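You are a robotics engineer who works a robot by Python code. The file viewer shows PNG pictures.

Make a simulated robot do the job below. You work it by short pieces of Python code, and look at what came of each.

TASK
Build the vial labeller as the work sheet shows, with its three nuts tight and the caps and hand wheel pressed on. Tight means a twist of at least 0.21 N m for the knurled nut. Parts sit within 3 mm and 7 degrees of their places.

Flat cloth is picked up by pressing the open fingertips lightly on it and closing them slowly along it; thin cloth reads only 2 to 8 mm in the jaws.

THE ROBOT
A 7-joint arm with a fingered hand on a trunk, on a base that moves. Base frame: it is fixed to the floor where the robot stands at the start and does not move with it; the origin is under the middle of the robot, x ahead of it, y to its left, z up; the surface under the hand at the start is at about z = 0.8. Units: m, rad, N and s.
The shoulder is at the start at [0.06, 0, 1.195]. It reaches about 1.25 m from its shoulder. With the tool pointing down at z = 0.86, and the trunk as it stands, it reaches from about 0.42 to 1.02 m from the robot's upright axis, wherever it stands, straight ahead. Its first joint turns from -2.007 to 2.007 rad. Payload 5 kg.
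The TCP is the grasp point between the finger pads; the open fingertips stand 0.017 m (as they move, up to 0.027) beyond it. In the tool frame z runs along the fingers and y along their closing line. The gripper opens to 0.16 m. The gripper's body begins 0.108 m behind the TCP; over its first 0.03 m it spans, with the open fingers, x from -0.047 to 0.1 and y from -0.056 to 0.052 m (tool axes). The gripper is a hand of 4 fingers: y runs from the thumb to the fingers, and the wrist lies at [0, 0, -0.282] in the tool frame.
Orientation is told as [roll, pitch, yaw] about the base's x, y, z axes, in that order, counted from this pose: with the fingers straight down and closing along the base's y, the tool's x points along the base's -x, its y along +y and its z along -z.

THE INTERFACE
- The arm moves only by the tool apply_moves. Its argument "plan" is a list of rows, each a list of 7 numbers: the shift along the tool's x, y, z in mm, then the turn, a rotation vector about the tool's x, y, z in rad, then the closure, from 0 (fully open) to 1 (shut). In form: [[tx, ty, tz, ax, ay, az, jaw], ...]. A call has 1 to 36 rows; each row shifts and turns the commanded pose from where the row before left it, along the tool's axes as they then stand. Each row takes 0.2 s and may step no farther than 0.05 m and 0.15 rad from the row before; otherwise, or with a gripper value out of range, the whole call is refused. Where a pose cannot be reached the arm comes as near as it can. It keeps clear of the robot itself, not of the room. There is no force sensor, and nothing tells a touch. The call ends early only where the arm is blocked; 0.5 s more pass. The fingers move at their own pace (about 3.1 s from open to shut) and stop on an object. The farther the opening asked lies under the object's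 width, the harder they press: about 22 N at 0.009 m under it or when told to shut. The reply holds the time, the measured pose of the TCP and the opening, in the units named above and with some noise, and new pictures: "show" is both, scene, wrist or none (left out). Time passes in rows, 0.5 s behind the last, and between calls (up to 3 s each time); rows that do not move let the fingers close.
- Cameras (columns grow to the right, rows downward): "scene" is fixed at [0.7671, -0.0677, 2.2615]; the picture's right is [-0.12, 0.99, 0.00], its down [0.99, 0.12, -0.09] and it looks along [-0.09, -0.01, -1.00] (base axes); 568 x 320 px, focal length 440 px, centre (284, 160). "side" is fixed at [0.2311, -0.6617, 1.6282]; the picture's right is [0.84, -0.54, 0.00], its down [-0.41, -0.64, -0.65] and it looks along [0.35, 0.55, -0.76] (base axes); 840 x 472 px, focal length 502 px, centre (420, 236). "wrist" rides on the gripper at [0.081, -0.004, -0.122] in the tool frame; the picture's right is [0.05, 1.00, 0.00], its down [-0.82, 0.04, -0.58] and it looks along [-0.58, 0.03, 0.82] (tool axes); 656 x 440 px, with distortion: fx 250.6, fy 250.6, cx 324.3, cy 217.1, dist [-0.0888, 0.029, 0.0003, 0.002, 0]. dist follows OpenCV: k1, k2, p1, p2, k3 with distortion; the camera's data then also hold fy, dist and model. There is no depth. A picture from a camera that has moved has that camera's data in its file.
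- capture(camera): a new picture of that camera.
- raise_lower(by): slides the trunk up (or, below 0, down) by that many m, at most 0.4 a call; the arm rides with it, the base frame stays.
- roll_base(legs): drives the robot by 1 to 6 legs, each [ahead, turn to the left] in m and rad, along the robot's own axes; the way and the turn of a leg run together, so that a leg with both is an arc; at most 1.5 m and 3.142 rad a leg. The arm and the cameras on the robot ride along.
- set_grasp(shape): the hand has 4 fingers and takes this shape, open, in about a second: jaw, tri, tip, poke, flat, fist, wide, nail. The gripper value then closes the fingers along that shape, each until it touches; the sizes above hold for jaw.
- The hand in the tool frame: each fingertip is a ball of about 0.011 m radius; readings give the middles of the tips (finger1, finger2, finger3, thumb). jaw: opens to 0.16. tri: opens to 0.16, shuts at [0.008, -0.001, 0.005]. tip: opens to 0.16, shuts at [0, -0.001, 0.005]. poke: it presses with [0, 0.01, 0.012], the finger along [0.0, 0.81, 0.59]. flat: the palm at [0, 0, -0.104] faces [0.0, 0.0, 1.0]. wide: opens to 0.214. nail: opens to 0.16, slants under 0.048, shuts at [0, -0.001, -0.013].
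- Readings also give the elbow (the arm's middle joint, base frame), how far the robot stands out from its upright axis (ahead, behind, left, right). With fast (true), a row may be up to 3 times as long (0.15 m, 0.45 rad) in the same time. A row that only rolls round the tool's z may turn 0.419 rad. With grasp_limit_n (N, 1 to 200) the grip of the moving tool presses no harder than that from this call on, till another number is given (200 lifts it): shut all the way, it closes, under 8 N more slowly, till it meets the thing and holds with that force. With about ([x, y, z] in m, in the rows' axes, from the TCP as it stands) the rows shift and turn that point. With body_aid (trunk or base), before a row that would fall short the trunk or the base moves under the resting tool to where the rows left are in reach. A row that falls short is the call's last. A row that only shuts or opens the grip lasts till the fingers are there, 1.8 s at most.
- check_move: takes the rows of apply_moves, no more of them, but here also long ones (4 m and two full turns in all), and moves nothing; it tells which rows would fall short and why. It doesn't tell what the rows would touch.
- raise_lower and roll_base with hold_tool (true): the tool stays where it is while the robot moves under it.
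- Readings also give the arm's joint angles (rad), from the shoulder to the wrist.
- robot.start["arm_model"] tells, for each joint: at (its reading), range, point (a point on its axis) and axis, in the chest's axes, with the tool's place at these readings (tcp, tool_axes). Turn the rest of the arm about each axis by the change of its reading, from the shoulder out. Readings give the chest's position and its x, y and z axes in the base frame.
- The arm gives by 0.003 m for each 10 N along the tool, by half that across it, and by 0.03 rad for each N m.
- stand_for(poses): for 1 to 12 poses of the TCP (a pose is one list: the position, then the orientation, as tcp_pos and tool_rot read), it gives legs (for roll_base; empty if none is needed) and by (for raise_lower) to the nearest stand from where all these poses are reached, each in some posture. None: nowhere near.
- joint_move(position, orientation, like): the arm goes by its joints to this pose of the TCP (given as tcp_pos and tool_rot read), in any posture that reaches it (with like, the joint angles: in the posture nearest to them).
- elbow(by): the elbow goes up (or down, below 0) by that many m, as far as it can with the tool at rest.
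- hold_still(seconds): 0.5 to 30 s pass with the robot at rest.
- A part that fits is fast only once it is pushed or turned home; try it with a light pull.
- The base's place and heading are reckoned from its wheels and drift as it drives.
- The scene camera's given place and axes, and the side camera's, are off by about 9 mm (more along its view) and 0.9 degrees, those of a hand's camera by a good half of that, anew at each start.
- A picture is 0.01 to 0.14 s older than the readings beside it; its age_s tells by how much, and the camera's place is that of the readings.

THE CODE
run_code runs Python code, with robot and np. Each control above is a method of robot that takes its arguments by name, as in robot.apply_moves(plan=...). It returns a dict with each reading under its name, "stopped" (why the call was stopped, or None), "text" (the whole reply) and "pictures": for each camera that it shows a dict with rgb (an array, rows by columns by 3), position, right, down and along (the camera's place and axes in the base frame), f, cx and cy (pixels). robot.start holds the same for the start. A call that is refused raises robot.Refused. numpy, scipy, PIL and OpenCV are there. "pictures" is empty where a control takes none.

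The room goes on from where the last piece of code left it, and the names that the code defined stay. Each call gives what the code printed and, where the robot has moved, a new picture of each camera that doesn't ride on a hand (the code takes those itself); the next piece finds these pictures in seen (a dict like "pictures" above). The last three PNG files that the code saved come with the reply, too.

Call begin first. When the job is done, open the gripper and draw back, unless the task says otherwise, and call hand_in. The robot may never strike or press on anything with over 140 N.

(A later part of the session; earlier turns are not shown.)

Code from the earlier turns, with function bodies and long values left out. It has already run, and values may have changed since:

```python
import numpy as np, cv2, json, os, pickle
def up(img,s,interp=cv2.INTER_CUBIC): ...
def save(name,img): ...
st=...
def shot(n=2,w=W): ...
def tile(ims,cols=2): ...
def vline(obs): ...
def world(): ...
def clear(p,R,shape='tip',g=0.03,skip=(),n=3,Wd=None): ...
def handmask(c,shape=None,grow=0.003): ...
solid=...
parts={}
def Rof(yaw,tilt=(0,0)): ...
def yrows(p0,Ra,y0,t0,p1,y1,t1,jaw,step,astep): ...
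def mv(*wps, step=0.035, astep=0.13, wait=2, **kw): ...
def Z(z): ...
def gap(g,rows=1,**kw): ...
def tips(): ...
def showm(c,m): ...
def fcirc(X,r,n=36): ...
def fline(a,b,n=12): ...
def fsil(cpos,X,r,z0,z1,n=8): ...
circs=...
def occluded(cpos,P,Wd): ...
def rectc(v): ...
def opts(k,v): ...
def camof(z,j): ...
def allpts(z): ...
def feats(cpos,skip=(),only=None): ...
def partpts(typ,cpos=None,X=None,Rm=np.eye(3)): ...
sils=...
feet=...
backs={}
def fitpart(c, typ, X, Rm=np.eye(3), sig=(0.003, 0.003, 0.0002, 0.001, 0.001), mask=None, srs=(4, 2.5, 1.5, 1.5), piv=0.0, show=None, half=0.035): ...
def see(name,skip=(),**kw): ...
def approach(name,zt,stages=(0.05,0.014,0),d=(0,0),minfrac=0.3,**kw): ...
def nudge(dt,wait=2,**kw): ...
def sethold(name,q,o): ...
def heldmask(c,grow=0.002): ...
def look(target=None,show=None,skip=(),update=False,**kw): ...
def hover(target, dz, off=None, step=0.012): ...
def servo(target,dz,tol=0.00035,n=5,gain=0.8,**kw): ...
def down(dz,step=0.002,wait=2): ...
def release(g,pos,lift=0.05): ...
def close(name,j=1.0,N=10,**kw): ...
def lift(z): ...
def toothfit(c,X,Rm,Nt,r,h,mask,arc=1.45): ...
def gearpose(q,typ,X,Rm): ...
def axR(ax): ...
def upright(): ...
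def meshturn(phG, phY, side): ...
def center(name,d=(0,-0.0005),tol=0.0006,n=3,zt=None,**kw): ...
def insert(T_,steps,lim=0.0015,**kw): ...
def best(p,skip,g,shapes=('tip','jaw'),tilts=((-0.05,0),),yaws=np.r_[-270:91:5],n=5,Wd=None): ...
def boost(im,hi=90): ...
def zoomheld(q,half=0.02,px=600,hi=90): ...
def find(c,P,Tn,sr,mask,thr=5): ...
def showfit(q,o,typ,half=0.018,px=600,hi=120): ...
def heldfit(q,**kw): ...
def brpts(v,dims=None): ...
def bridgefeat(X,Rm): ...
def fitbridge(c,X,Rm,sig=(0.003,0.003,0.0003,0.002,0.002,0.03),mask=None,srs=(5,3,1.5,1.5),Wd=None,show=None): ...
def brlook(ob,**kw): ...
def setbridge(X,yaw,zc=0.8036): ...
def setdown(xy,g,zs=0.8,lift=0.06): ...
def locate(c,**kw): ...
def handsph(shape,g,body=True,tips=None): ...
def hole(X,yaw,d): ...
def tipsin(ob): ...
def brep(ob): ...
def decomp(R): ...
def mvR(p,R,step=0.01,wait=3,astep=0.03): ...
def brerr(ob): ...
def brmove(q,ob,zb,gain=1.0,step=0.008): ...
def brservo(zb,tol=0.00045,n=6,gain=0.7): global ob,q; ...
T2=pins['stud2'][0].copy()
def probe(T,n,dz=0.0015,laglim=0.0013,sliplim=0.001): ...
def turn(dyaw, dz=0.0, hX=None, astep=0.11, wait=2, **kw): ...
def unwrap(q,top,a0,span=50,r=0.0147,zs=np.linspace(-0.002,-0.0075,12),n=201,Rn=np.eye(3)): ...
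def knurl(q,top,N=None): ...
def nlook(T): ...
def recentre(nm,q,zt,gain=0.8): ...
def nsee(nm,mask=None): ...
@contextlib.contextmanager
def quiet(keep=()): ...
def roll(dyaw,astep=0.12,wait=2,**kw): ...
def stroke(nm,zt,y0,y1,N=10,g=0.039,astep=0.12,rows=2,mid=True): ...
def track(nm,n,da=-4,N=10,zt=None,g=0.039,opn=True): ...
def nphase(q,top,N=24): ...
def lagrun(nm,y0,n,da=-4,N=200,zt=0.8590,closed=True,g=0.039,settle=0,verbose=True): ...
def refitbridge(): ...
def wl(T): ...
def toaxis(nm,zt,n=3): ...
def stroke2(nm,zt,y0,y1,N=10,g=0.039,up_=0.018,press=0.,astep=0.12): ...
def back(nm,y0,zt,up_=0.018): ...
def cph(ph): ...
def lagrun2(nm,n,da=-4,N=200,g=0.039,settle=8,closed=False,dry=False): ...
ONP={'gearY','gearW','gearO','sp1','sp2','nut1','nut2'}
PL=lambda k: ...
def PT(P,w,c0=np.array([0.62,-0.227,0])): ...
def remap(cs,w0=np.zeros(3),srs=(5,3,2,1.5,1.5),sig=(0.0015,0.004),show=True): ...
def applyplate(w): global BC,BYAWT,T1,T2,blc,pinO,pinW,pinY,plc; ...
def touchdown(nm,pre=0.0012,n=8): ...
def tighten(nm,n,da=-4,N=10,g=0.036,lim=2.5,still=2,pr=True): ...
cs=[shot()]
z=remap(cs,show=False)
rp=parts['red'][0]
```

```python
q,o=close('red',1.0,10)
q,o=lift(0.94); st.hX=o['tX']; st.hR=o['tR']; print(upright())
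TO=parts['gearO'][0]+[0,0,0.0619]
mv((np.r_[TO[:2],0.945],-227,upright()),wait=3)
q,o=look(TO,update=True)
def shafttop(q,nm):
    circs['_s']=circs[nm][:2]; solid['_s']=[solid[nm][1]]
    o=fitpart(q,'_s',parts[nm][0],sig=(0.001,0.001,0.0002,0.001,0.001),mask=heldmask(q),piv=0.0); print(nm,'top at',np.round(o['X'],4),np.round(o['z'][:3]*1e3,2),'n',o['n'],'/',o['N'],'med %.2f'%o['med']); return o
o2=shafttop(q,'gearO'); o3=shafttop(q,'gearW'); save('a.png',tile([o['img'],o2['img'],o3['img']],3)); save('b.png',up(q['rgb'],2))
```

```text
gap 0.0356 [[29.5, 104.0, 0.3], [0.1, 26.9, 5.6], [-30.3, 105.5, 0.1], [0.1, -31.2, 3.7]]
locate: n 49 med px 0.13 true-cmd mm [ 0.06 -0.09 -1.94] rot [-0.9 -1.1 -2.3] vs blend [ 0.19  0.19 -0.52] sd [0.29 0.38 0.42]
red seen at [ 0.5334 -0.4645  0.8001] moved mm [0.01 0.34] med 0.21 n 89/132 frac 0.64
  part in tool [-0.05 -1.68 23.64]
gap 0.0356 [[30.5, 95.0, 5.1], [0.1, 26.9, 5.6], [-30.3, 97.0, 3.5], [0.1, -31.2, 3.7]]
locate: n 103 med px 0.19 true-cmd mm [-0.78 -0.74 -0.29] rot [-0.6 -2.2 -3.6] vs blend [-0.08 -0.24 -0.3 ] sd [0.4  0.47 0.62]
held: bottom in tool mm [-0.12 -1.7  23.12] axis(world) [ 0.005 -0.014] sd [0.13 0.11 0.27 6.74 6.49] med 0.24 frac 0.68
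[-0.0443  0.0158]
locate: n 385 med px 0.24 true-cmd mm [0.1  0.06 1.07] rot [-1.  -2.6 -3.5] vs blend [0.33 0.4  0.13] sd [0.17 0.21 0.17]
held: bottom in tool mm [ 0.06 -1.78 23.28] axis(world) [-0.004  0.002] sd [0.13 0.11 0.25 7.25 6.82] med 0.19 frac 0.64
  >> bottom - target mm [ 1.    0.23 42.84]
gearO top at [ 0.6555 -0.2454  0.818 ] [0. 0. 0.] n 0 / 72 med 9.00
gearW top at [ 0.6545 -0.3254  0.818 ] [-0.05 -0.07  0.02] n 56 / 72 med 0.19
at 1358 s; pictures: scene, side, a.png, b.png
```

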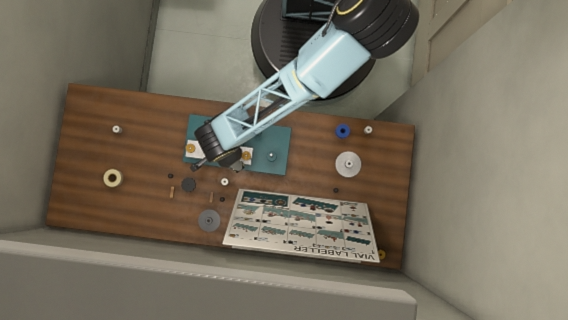

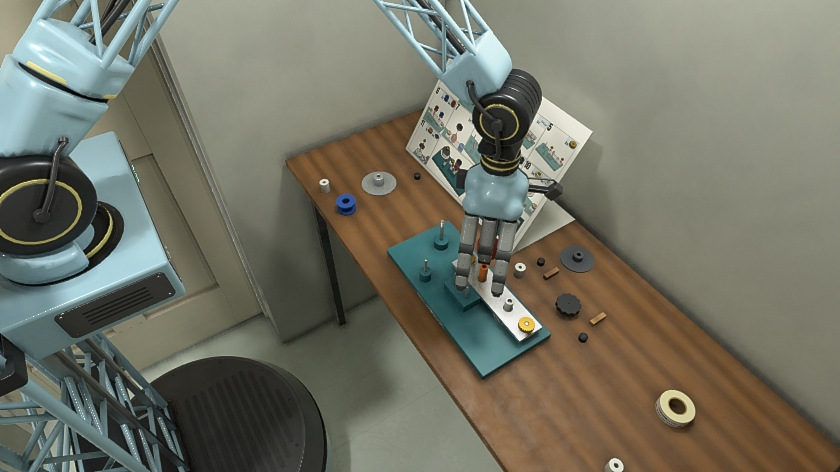

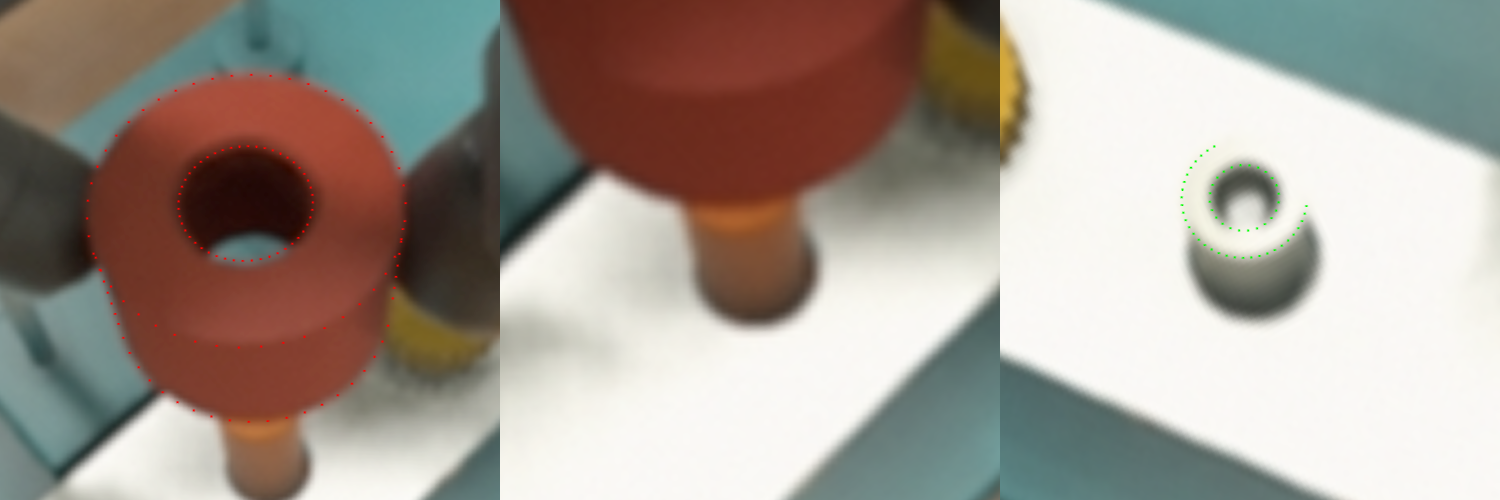

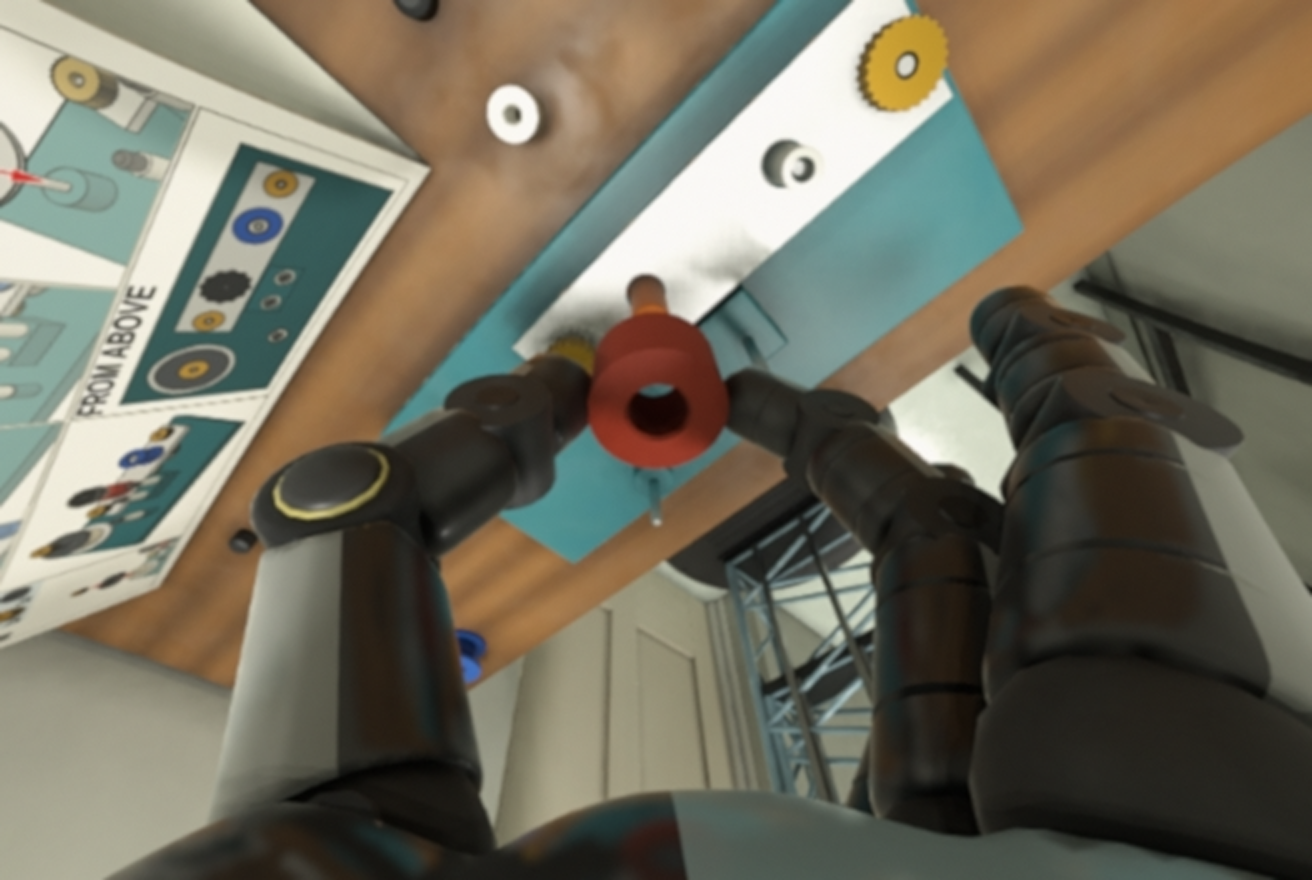

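```python
nudge([-22,0,0],wait=3); q,o=look(TO); o2=shafttop(q,'gearO')
parts['gearO']=(np.r_[o2['X'][:2],0.818],'gearO'); TO=parts['gearO'][0]+[0,0,0.0619]
off=q['P']-st.p
hover(TO,0.012,off); q,o=servo(TO,0.0025,n=6,tol=0.0003); save('a.png',tile([o2['img'],o['img']],2))
```

```text
locate: n 426 med px 0.27 true-cmd mm [ 0.53 -0.19  1.39] rot [-3.7 -2.3 -3.6] vs blend [0.79 0.59 0.72] sd [0.15 0.19 0.17]
held: bottom in tool mm [ 0.02 -1.78 23.39] axis(world) [-0.006  0.004] sd [0.13 0.11 0.25 6.87 6.88] med 0.16 frac 0.58
  >> bottom - target mm [-13.62  16.02  42.71]
gearO top at [ 0.6554 -0.2455  0.818 ] [-0.12 -0.11 -0.03] n 68 / 72 med 0.18
locate: n 374 med px 0.26 true-cmd mm [ 1.25 -0.3   0.38] rot [-0.8 -2.  -3.5] vs blend [ 0.7   0.15 -0.01] sd [0.12 0.14 0.13]
held: bottom in tool mm [-0.05 -1.83 23.38] axis(world) [-0.009  0.   ] sd [0.13 0.11 0.26 7.35 6.9 ] med 0.22 frac 0.61
  >> bottom - target mm [ 0.73 -0.02 10.88]
locate: n 358 med px 0.28 true-cmd mm [ 1.11 -0.38  0.45] rot [-2.3 -2.6 -3.6] vs blend [0.94 0.12 0.17] sd [0.11 0.13 0.13]
held: bottom in tool mm [-0.05 -1.74 23.3 ] axis(world) [-0.001  0.002] sd [0.13 0.11 0.26 7.12 6.94] med 0.19 frac 0.62
  >> bottom - target mm [-0.04 -0.17  4.33]
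locate: n 358 med px 0.28 true-cmd mm [ 1.18 -0.47  0.04] rot [-1.6 -2.3 -3.7] vs blend [ 1.26 -0.07 -0.47] sd [0.11 0.13 0.12]
held: bottom in tool mm [ 0.04 -1.81 23.34] axis(world) [-0.011  0.004] sd [0.13 0.11 0.25 7.   6.63] med 0.21 frac 0.64
  >> bottom - target mm [ 0.16 -0.13  2.41]
at 1363 s; pictures: scene, side, a.png
```

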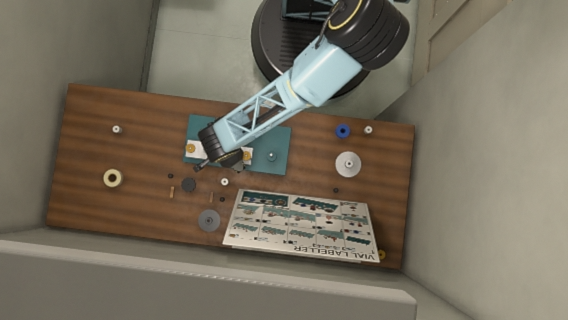

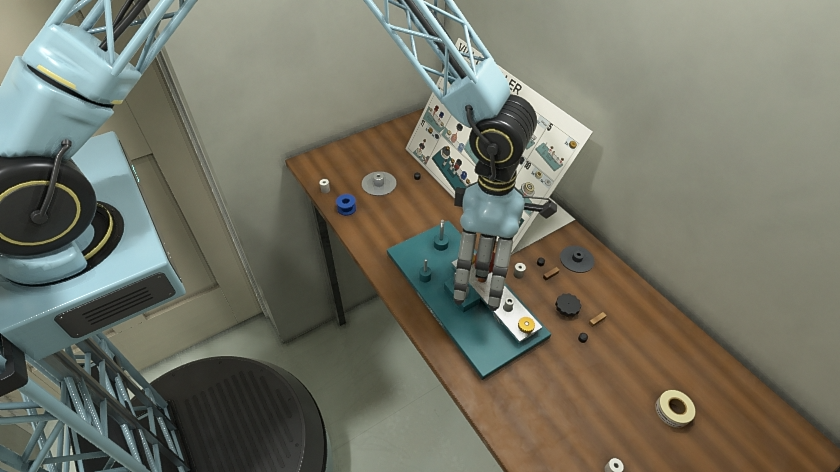

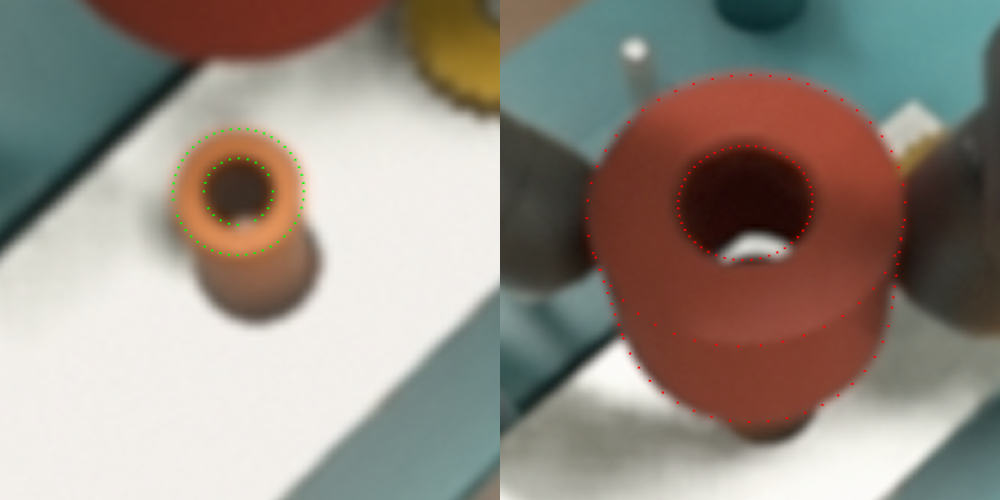

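```python
def insert2(T,zend,first=(0.004,0.003),step=0.007,lim=0.0012,tl=0.05,laglim=0.002,gain=0.5,**kw):
    # lower the held part until its bottom is at zend
    ims=[]
    with quiet(): q,o=look(T,**kw)
    h=solid[st.htyp][-1][2]; top0=o['tX']+o['tR']@[0,0,h]; a0=o['tR'][:,2]; l0=(q['P']-st.p)[2]; i=0; ok=True
    while o['X'][2]>zend+0.0004 and i<16:
        dz=min(first[i] if i<len(first) else step,o['X'][2]-zend+0.0002); lat=-gain*o['err'][:2] if i>0 else np.zeros(2)
        mv((st.p+np.r_[lat,-dz],None,None,0.002 if i<len(first) else 0.0035),wait=2)
        with quiet(): q,o=look(T,**kw)
        top=o['tX']+o['tR']@[0,0,h]; lag=(q['P']-st.p)[2]-l0; da=np.linalg.norm(o['tR'][:,2]-a0); ims.append(o['img']); i+=1
        print('  bottom-target',np.round(o['err']*1e3,2),'z %.4f'%o['X'][2],'axis',np.round(o['R'][:2,2],3),'slip',np.round((top-top0)*1e3,2),'lag %.2f'%(lag*1e3),'frac %.2f'%o['frac'],'gap',st.r['finger_gap'])
        if np.linalg.norm(top-top0)>lim or da>tl or lag>laglim: print('STOP: slip, tilt or lag'); ok=False; break
    save('a.png',tile(ims[-6:],3)); return ok,q,o
ok,q,o=insert2(TO,0.8395)
```

```text
bottom-target [ 0.38 -0.12 -2.05] z 0.8779 axis [-0.005  0.004] slip [ 0.11 -0.05 -0.03] lag -0.51 frac 0.68 gap 0.0357
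  bottom-target [-0.69 -0.21 -4.11] z 0.8758 axis [-0.007  0.005] slip [ 0.1  -0.03 -0.04] lag 0.43 frac 0.68 gap 0.0357
  bottom-target [  0.68  -0.26 -11.36] z 0.8685 axis [-0.006  0.008] slip [ 0.11 -0.03 -0.05] lag 0.16 frac 0.68 gap 0.0357
  bottom-target [  0.62  -0.07 -18.2 ] z 0.8617 axis [0.    0.003] slip [ 0.25 -0.06 -0.08] lag 0.28 frac 0.60 gap 0.0357
  bottom-target [ -0.15  -0.01 -25.75] z 0.8542 axis [-0.013  0.022] slip [-0.25 -0.14  0.26] lag 0.08 frac 0.48 gap 0.0357
  bottom-target [ -0.11   0.04 -31.43] z 0.8485 axis [-0.005 -0.004] slip [ 0.33  0.13 -0.07] lag 1.05 frac 0.44 gap 0.0357
  bottom-target [ -0.15  -0.38 -39.25] z 0.8406 axis [0.025 0.001] slip [ 0.48 -0.34  0.05] lag 0.37 frac 0.45 gap 0.0357
  bottom-target [ -0.07   0.66 -40.15] z 0.8397 axis [0.001 0.007] slip [-0.02  0.   -0.07] lag 0.69 frac 0.48 gap 0.0357
at 1371 s; pictures: scene, side, a.png
```

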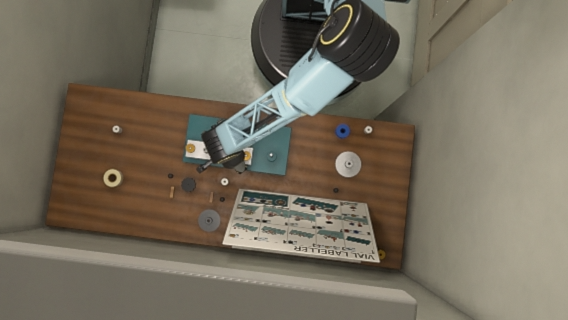

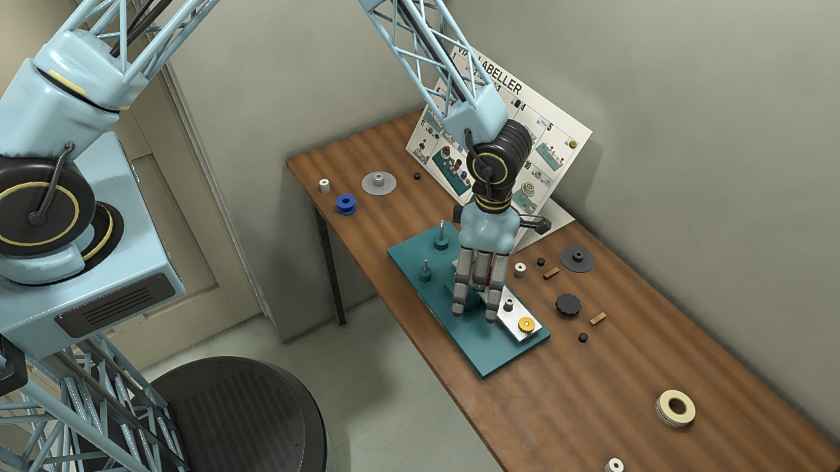

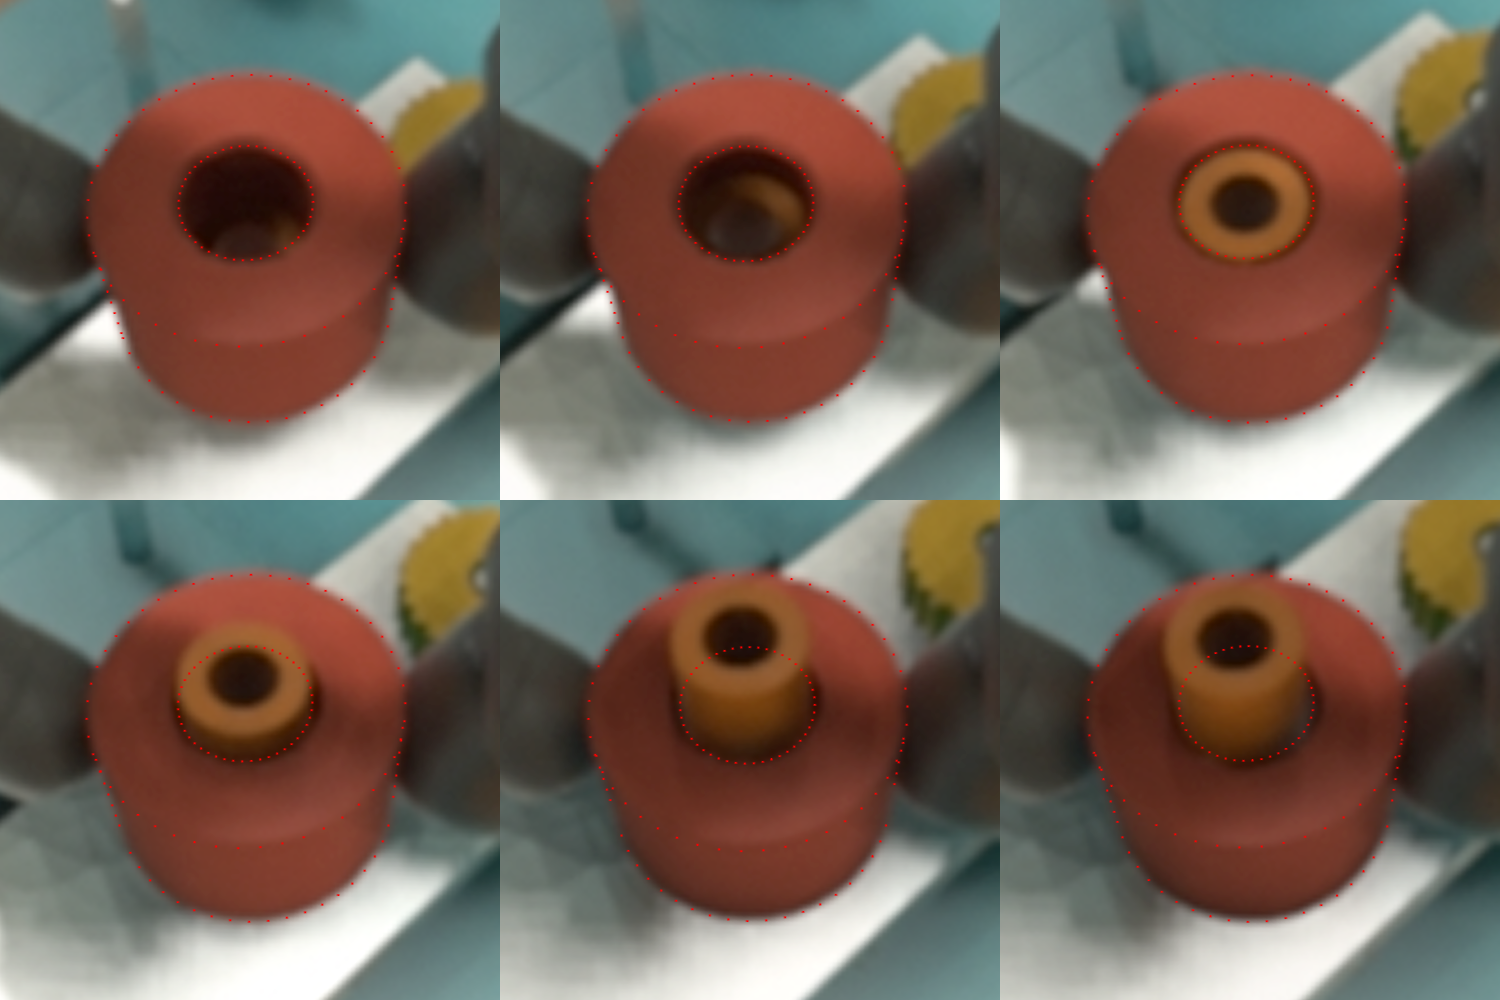

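```python
release(0.048,np.r_[TO[:2],0.8393],lift=0.06); ONP.add('red')
q,o=see('red',sig=(0.0005,0.0005,0.002,0.001,0.001)); save('a.png',o['img'])
best(np.r_[parts['blue'][0][:2],0.8290],('blue',),0.056,n=12,yaws=np.r_[-270:61:10])
best(np.r_[parts['gearW'][0][:2],0.8680],('gearW',),0.053,n=12)
```

```text
locate: n 453 med px 0.26 true-cmd mm [ 0.99 -0.48  0.35] rot [-2.3 -3.2 -3.3] vs blend [0.93 0.49 0.39] sd [0.11 0.13 0.13]
red seen at [ 0.6551 -0.2447  0.8391] moved mm [-0.23  0.79] med 0.24 n 89/121 frac 0.60
tip [(-270, (-0.05, 0), [(11.0, 'table'), (24.3, 'reel.0')]), (-260, (-0.05, 0), [(11.0, 'table'), (22.4, 'reel.0')]), (-250, (-0.05, 0), [(11.0, 'table'), (22.1, 'reel.0')]), (-240, (-0.05, 0), [(11.0, 'table'), (23.3, 'reel.0')]), (-230, (-0.05, 0), [(11.0, 'table'), (26.0, 'reel.0')]), (-220, (-0.05, 0), [(11.0, 'table'), (30.0, 'reel.0')]), (-210, (-0.05, 0), [(11.0, 'table'), (34.0, 'rol1.0')]), (-200, (-0.05, 0), [(11.0, 'table'), (27.0, 'rol1.0')]), (-190, (-0.05, 0), [(11.0, 'table'), (21.2, 'rol1.0')]), (-180, (-0.05, 0), [(11.0, 'table'), (17.3, 'rol1.0')]), (-170, (-0.05, 0), [(11.0, 'table'), (16.0, 'rol1.0')]), (-160, (-0.05, 0), [(11.0, 'table'), (17.5, 'rol1.0')])]
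jaw [(-270, (-0.05, 0), [(11.0, 'table'), (24.3, 'reel.0')]), (-260, (-0.05, 0), [(11.0, 'table'), (22.4, 'reel.0')]), (-250, (-0.05, 0), [(11.0, 'table'), (22.1, 'reel.0')]), (-240, (-0.05, 0), [(11.0, 'table'), (23.3, 'reel.0')]), (-230, (-0.05, 0), [(11.0, 'table'), (26.0, 'reel.0')]), (-220, (-0.05, 0), [(11.0, 'table'), (30.0, 'reel.0')]), (-210, (-0.05, 0), [(11.0, 'table'), (34.0, 'rol1.0')]), (-200, (-0.05, 0), [(11.0, 'table'), (27.0, 'rol1.0')]), (-190, (-0.05, 0), [(11.0, 'table'), (21.2, 'rol1.0')]), (-180, (-0.05, 0), [(11.0, 'table'), (17.3, 'rol1.0')]), (-170, (-0.05, 0), [(11.0, 'table'), (16.0, 'rol1.0')]), (-160, (-0.05, 0), [(11.0, 'table'), (17.5, 'rol1.0')])]
tip [(-95, (-0.05, 0), [(13.6, 'bridge'), (32.1, 'plate')]), (-90, (-0.05, 0), [(13.6, 'bridge'), (32.1, 'plate')]), (-85, (-0.05, 0), [(13.6, 'bridge'), (32.1, 'plate')]), (-270, (-0.05, 0), [(13.5, 'bridge'), (30.5, 'pinC')]), (90, (-0.05, 0), [(13.5, 'bridge'), (30.5, 'pinC')]), (-265, (-0.05, 0), [(13.4, 'bridge'), (32.1, 'plate')]), (-100, (-0.05, 0), [(13.4, 'bridge'), (32.1, 'plate')]), (85, (-0.05, 0), [(13.4, 'bridge'), (23.9, 'pinC')]), (-80, (-0.05, 0), [(13.3, 'bridge'), (31.2, 'nut1.0')]), (80, (-0.05, 0), [(13.3, 'bridge'), (17.3, 'pinC')]), (-260, (-0.05, 0), [(13.2, 'bridge'), (31.6, 'nut1.0')]), (-105, (-0.05, 0), [(13.1, 'bridge'), (29.8, 'nut1.0')])]
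jaw [(60, (-0.05, 0), [(8.6, 'red.0'), (9.7, 'nut1.0')]), (-65, (-0.05, 0), [(8.4, 'nut1.0'), (11.0, 'red.0')]), (-60, (-0.05, 0), [(7.8, 'red.0'), (10.4, 'nut1.0')]), (65, (-0.05, 0), [(7.7, 'nut1.0'), (9.6, 'pinC')]), (-70, (-0.05, 0), [(6.5, 'nut1.0'), (12.6, 'bridge')]), (70, (-0.05, 0), [(5.9, 'nut1.0'), (8.9, 'pinC')]), (55, (-0.05, 0), [(5.4, 'red.0'), (11.3, 'bridge')]), (-75, (-0.05, 0), [(4.9, 'nut1.0'), (13.0, 'bridge')]), (-55, (-0.05, 0), [(4.7, 'red.0'), (11.3, 'bridge')]), (75, (-0.05, 0), [(4.4, 'nut1.0'), (9.7, 'pinC')]), (-80, (-0.05, 0), [(3.6, 'nut1.0'), (12.0, 'stud2')]), (80, (-0.05, 0), [(3.2, 'nut1.0'), (11.4, 'pinC')])]
at 1374 s; pictures: scene, side, a.png
```

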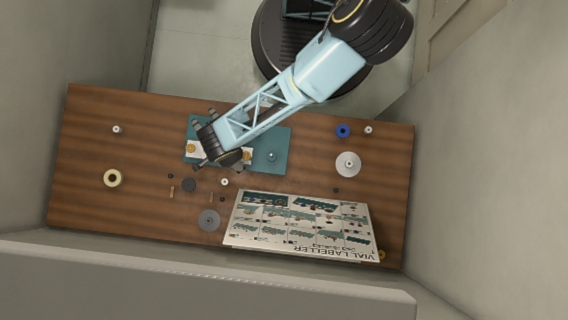

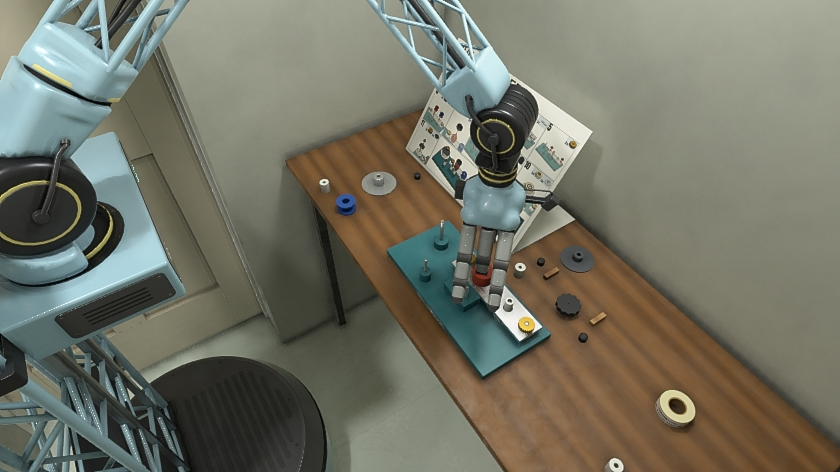

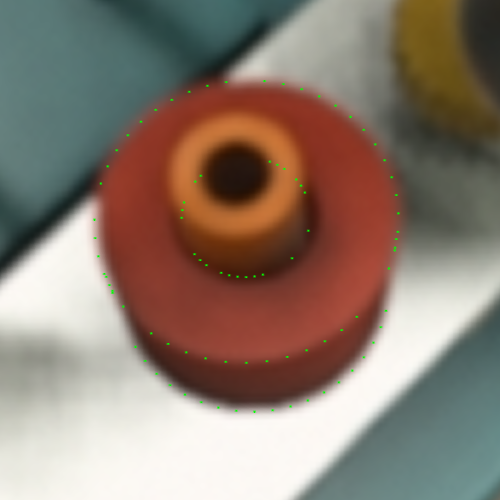

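```python
parts['red']=(np.r_[o['X'][:2],0.8392],'red')
bp=parts['blue'][0]; gap(0.058,1)
mv(Z(0.96),(np.r_[0.56,-0.08,0.96],-215),(np.r_[bp[:2],0.95],-210,(-0.04,0)),wait=2); print(st.r['elbow'],st.r['joint angles'])
print(sils.get('blue'),feets if False else feet.get('blue'),backs.get('blue'))
q,o=approach('blue',0.8290,stages=(0.06,0.028))
```

```text
[0.2691, 0.2191, 1.5919] [-0.909, 0.588, -0.799, 2.246, 0.707, 0.599, 1.681]
None [(0.022, 0)] None
locate: n 89 med px 0.23 true-cmd mm [ 1.87 -0.17  1.89] rot [ 1.9 -4.5 -3.4] vs blend [ 0.8  -0.01  0.93] sd [0.24 0.35 0.49]
blue seen at [0.5355 0.1057 0.8   ] moved mm [ 0.27 -0.19] med 0.18 n 109/115 frac 0.95
  part in tool frame mm [-1.64 -2.46 90.89]
locate: n 85 med px 0.24 true-cmd mm [ 1.71 -0.45  1.87] rot [ 1.9 -3.7 -3.3] vs blend [0.45 0.21 0.51] sd [0.17 0.33 0.39]
blue seen at [0.5353 0.1057 0.8   ] moved mm [ 0.07 -0.2 ] med 0.18 n 104/115 frac 0.83
  part in tool frame mm [-0.29 -2.29 56.96]
at 1381 s; pictures: scene, side, a.png, b.png
```

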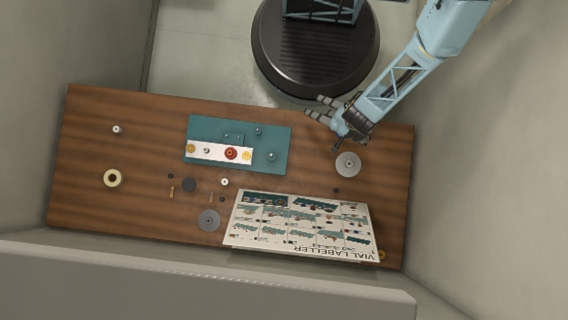

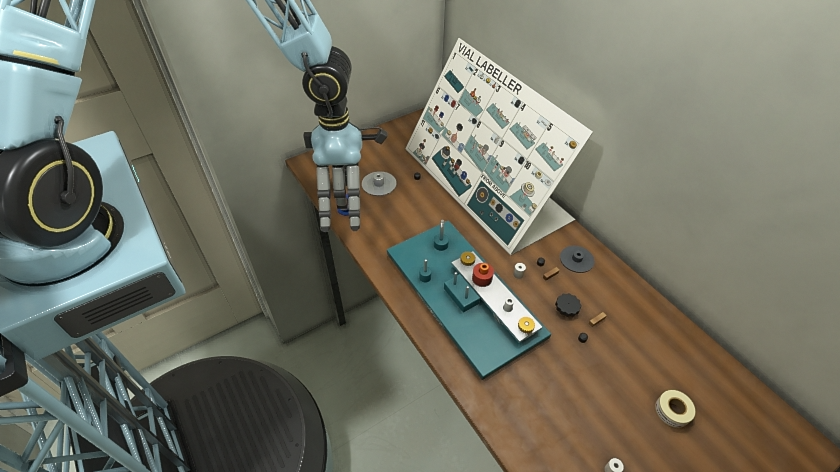

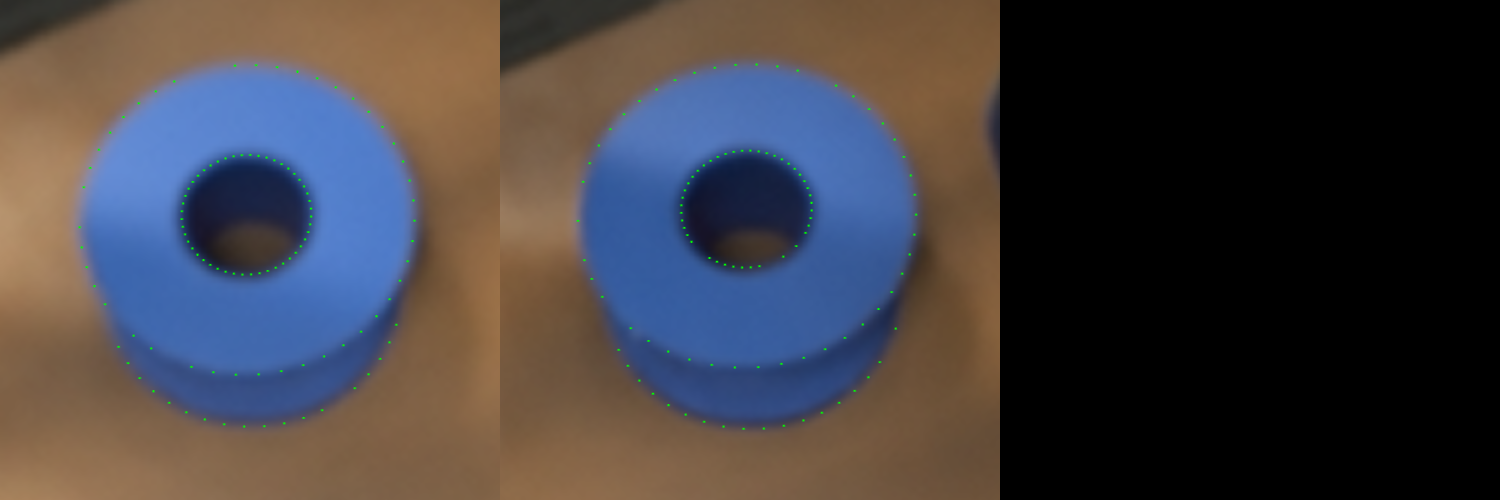

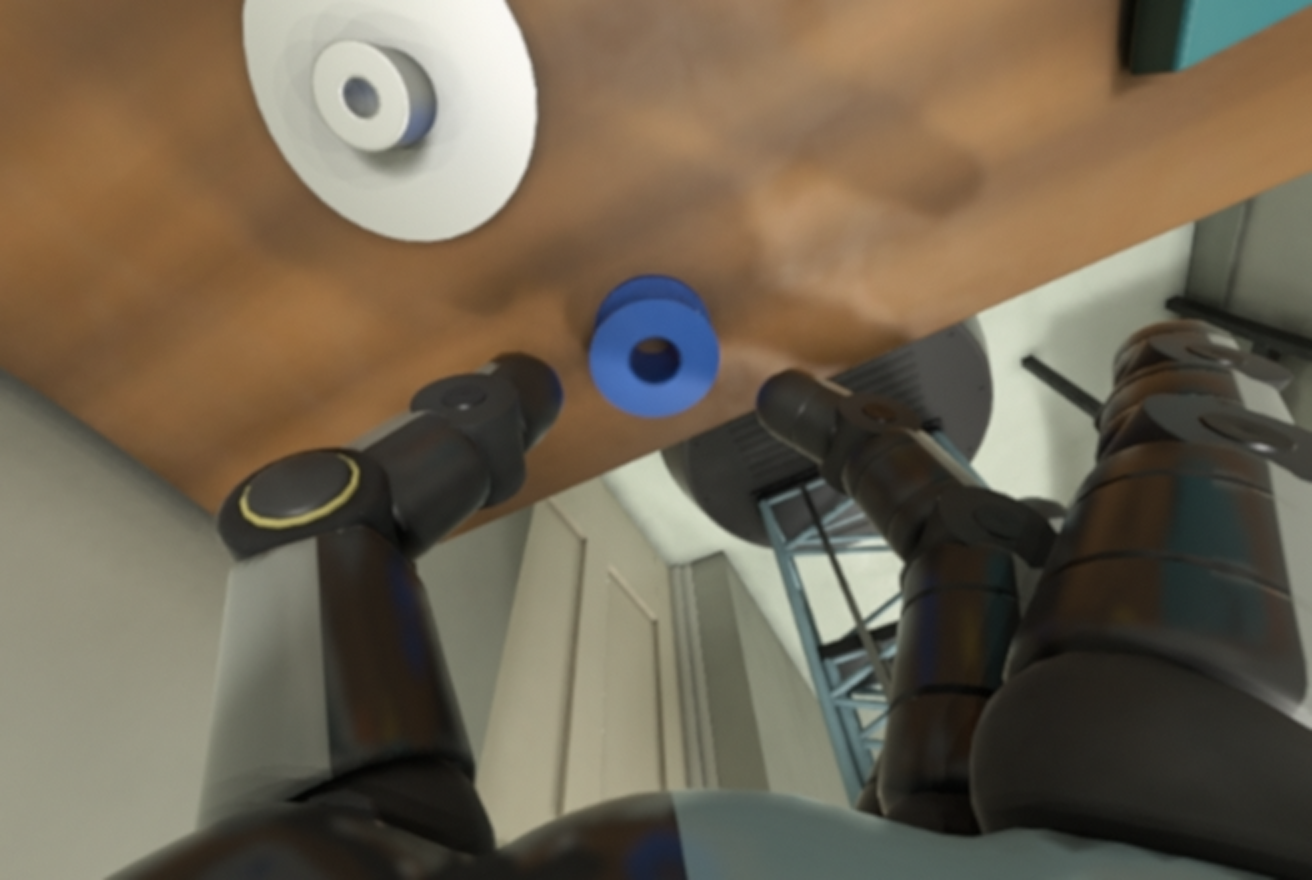

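```python
print(st.r['elbow'])
roll(50,0.1); print(st.r['elbow'],clear(np.r_[bp[:2],0.8285],st.R,'tip',0.058,('blue',),3))
q,o=approach('blue',0.8288,stages=(0.02,0)); q,o=center('blue',zt=0.8283); print(st.r['elbow'])
```

```text
[0.3459, 0.2179, 1.544]
[0.3574, 0.1678, 1.5639] [(10.8, 'table'), (16.7, 'rol1.0'), (38.4, 'plate')]
locate: n 71 med px 0.19 true-cmd mm [ 1.24 -0.13  0.89] rot [ 1.6 -1.9 -5.6] vs blend [-0.18 -0.17  0.2 ] sd [0.19 0.14 0.31]
blue seen at [0.5354 0.1058 0.8   ] moved mm [0.07 0.12] med 0.28 n 94/115 frac 0.73
  part in tool frame mm [-1.13 -2.57 49.66]
locate: n 69 med px 0.21 true-cmd mm [ 1.57 -0.12  1.17] rot [ 0.7 -1.4 -5.9] vs blend [ 0.21  0.32 -0.15] sd [0.15 0.11 0.27]
blue seen at [0.5352 0.1057 0.7999] moved mm [-0.1  -0.03] med 0.30 n 86/115 frac 0.63
  part in tool frame mm [-0.57 -1.19 29.14]
locate: n 68 med px 0.18 true-cmd mm [ 1.56 -0.11  1.17] rot [ 0.6 -1.3 -6.2] vs blend [ 0.2   0.33 -0.15] sd [0.15 0.11 0.27]
blue seen at [0.5352 0.1057 0.7999] moved mm [0.05 0.03] med 0.34 n 87/115 frac 0.63
  part off the pinch (tool mm) [-0.48  0.25  0.79] tcp z 0.8291
[0.3793, 0.1622, 1.5445]
at 1386 s; pictures: scene, side, a.png, b.png
```

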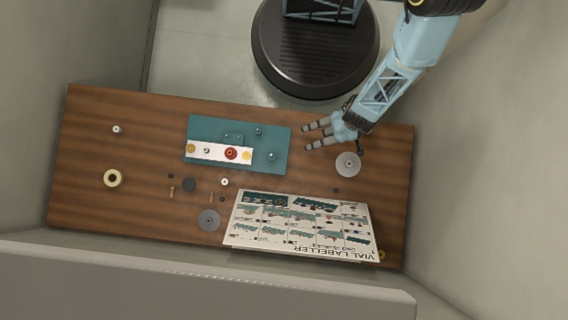

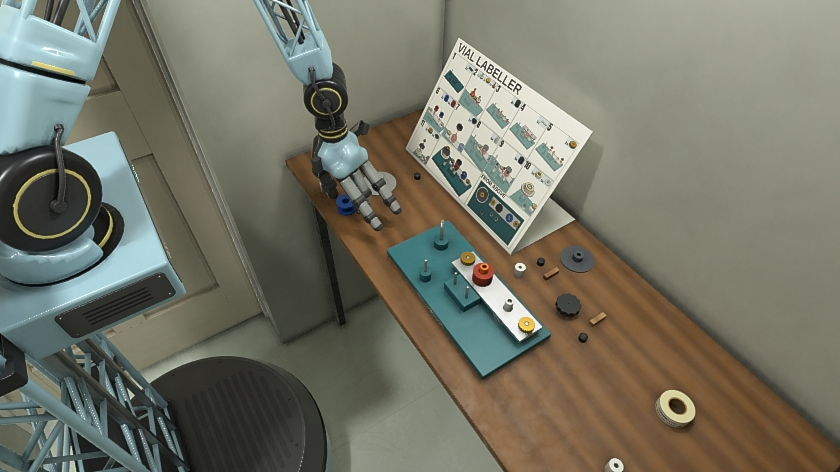

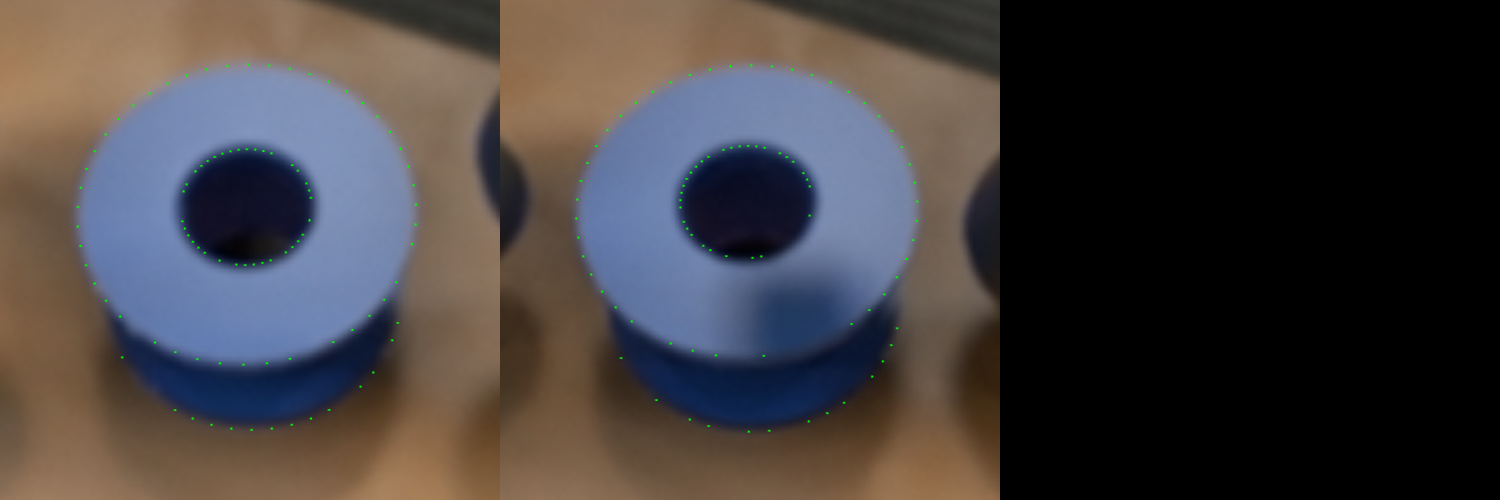

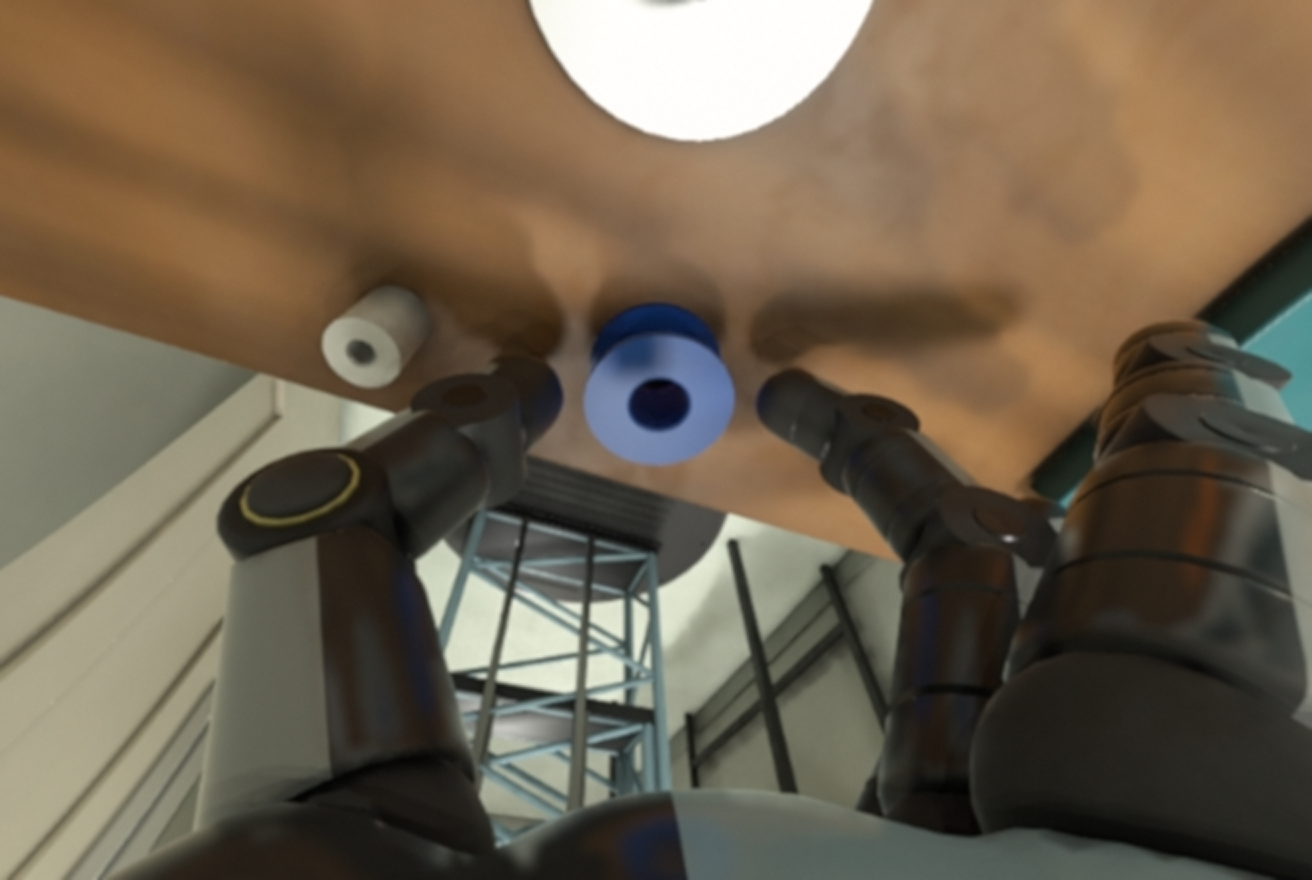

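```python
down(0.001,wait=2)
q,o=close('blue',1.0,7)
q,o=lift(0.86); print(upright(),o['tX'],o['tR'][:,2]); save('a.png',o['img']); save('b.png',up(q['rgb'],2))
```

```text
gap 0.039 [[30.9, 104.6, 0.5], [0.1, 28.0, 6.3], [-29.7, 107.1, -0.6], [0.5, -32.9, 3.9]]
locate: n 67 med px 0.19 true-cmd mm [1.5  0.08 1.15] rot [ 0.4 -1.3 -6.3] vs blend [ 0.35  0.34 -0.12] sd [0.15 0.11 0.27]
blue seen at [0.5344 0.1059 0.8001] moved mm [-0.79  0.28] med 0.23 n 83/115 frac 0.60
  part in tool [-1.21 -1.46 27.9 ]
gap 0.039 [[29.9, 95.8, 4.8], [0.1, 28.0, 6.3], [-30.2, 93.7, 5.3], [0.5, -32.9, 3.9]]
locate: n 74 med px 0.19 true-cmd mm [ 1.41 -0.3   0.3 ] rot [-0.2 -2.2 -5.9] vs blend [ 0.93  0.14 -0.33] sd [0.22 0.17 0.32]
held: bottom in tool mm [-1.63 -1.05 27.62] axis(world) [0.023 0.054] sd [0.16 0.11 0.27 8.14 6.83] med 0.30 frac 0.50
[-0.0399  0.0016] [-0.0016 -0.0011  0.0276] [ 0.0418 -0.0023 -0.9991]
at 1390 s; pictures: scene, side, a.png, b.png
```

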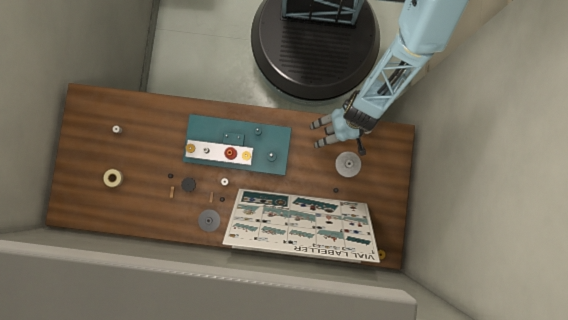

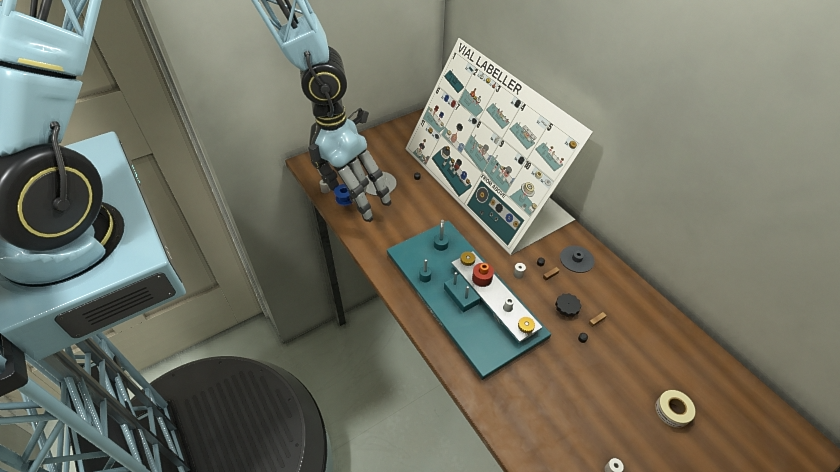

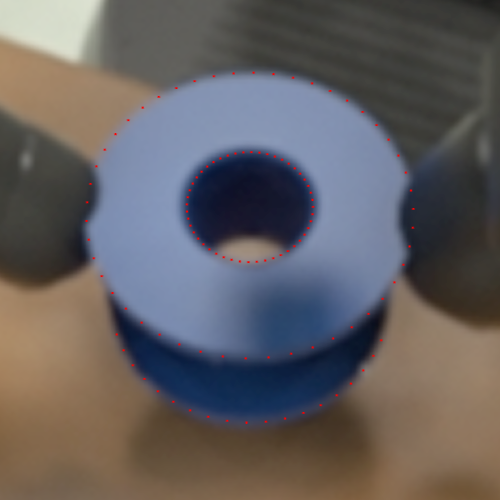

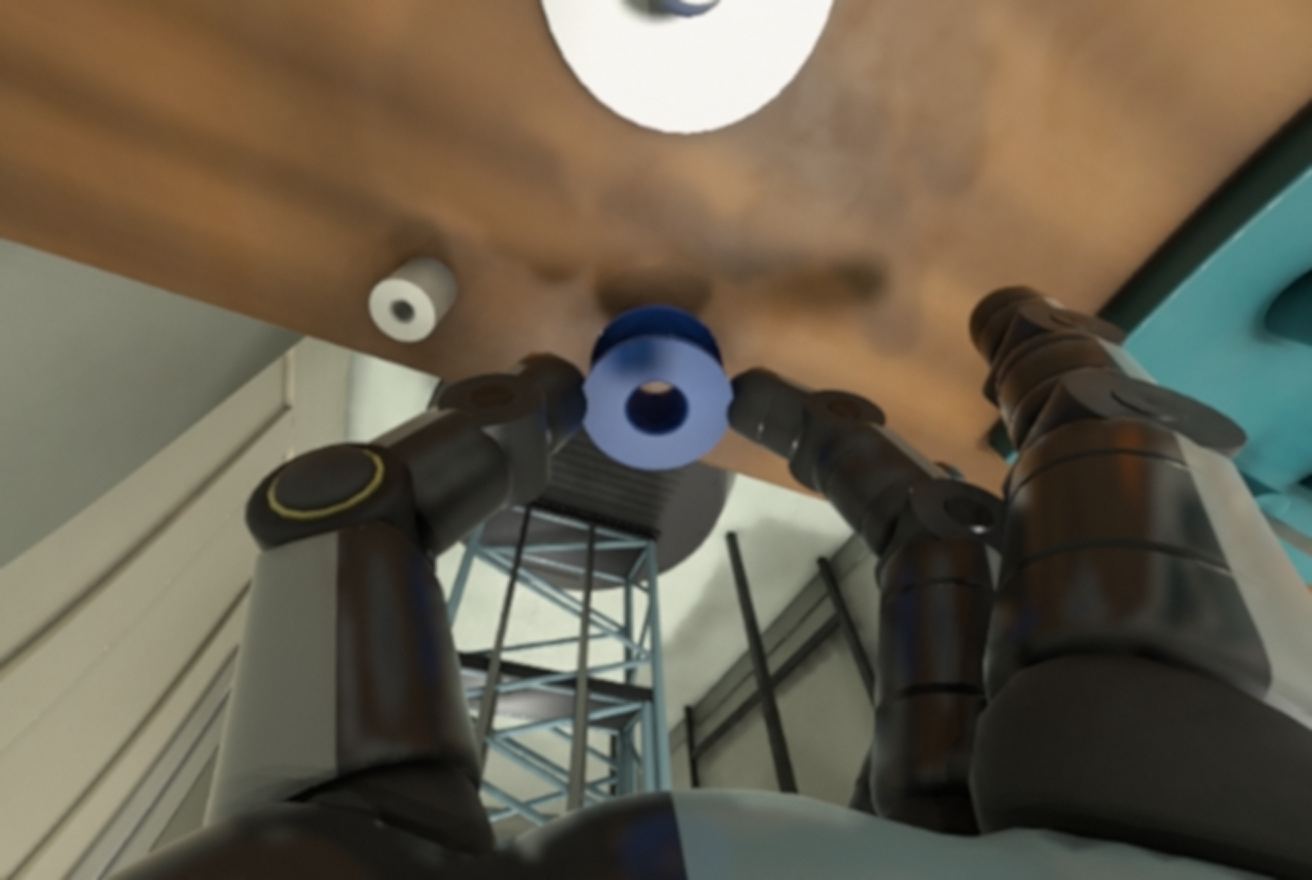

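```python
st.hX=o['tX']; st.hR=o['tR']; TW=parts['gearW'][0]+[0,0,0.0458]
mv((Z(0.95),None,None,0.02),(np.r_[0.60,-0.12,0.955],-120,None,0.025),(np.r_[TW[:2]+[0,-0.022],0.935],-90,upright(),0.025),wait=3)
for i in range(2): q,o=look(TW,update=True,sig=(0.001,0.001,0.0006,0.06,0.06))
o2=shafttop(q,'gearW'); print(upright()); save('a.png',tile([o['img'],o2['img']],2))
```

```text
locate: n 289 med px 0.25 true-cmd mm [ 0.06 -1.04  0.73] rot [-2.4 -3.5 -5.6] vs blend [ 0.82 -0.09  1.12] sd [0.15 0.18 0.23]
held: bottom in tool mm [-1.51 -0.57 28.27] axis(world) [0.003 0.003] sd [0.08 0.15 0.29 5.67 7.81] med 0.20 frac 0.68
  >> bottom - target mm [ -0.48 -23.43  43.62]
locate: n 287 med px 0.25 true-cmd mm [ 0.05 -1.06  0.69] rot [-2.1 -3.4 -5.7] vs blend [ 0.8  -0.11  1.09] sd [0.15 0.18 0.22]
held: bottom in tool mm [-1.61 -0.58 28.4 ] axis(world) [0.004 0.004] sd [0.08 0.15 0.29 5.52 8.06] med 0.19 frac 0.70
  >> bottom - target mm [ -0.5  -23.54  43.45]
gearW top at [ 0.6542 -0.3253  0.818 ] [-0.35  0.    0.02] n 68 / 72 med 0.14
[-0.0049  0.0437]
at 1396 s; pictures: scene, side, a.png
```

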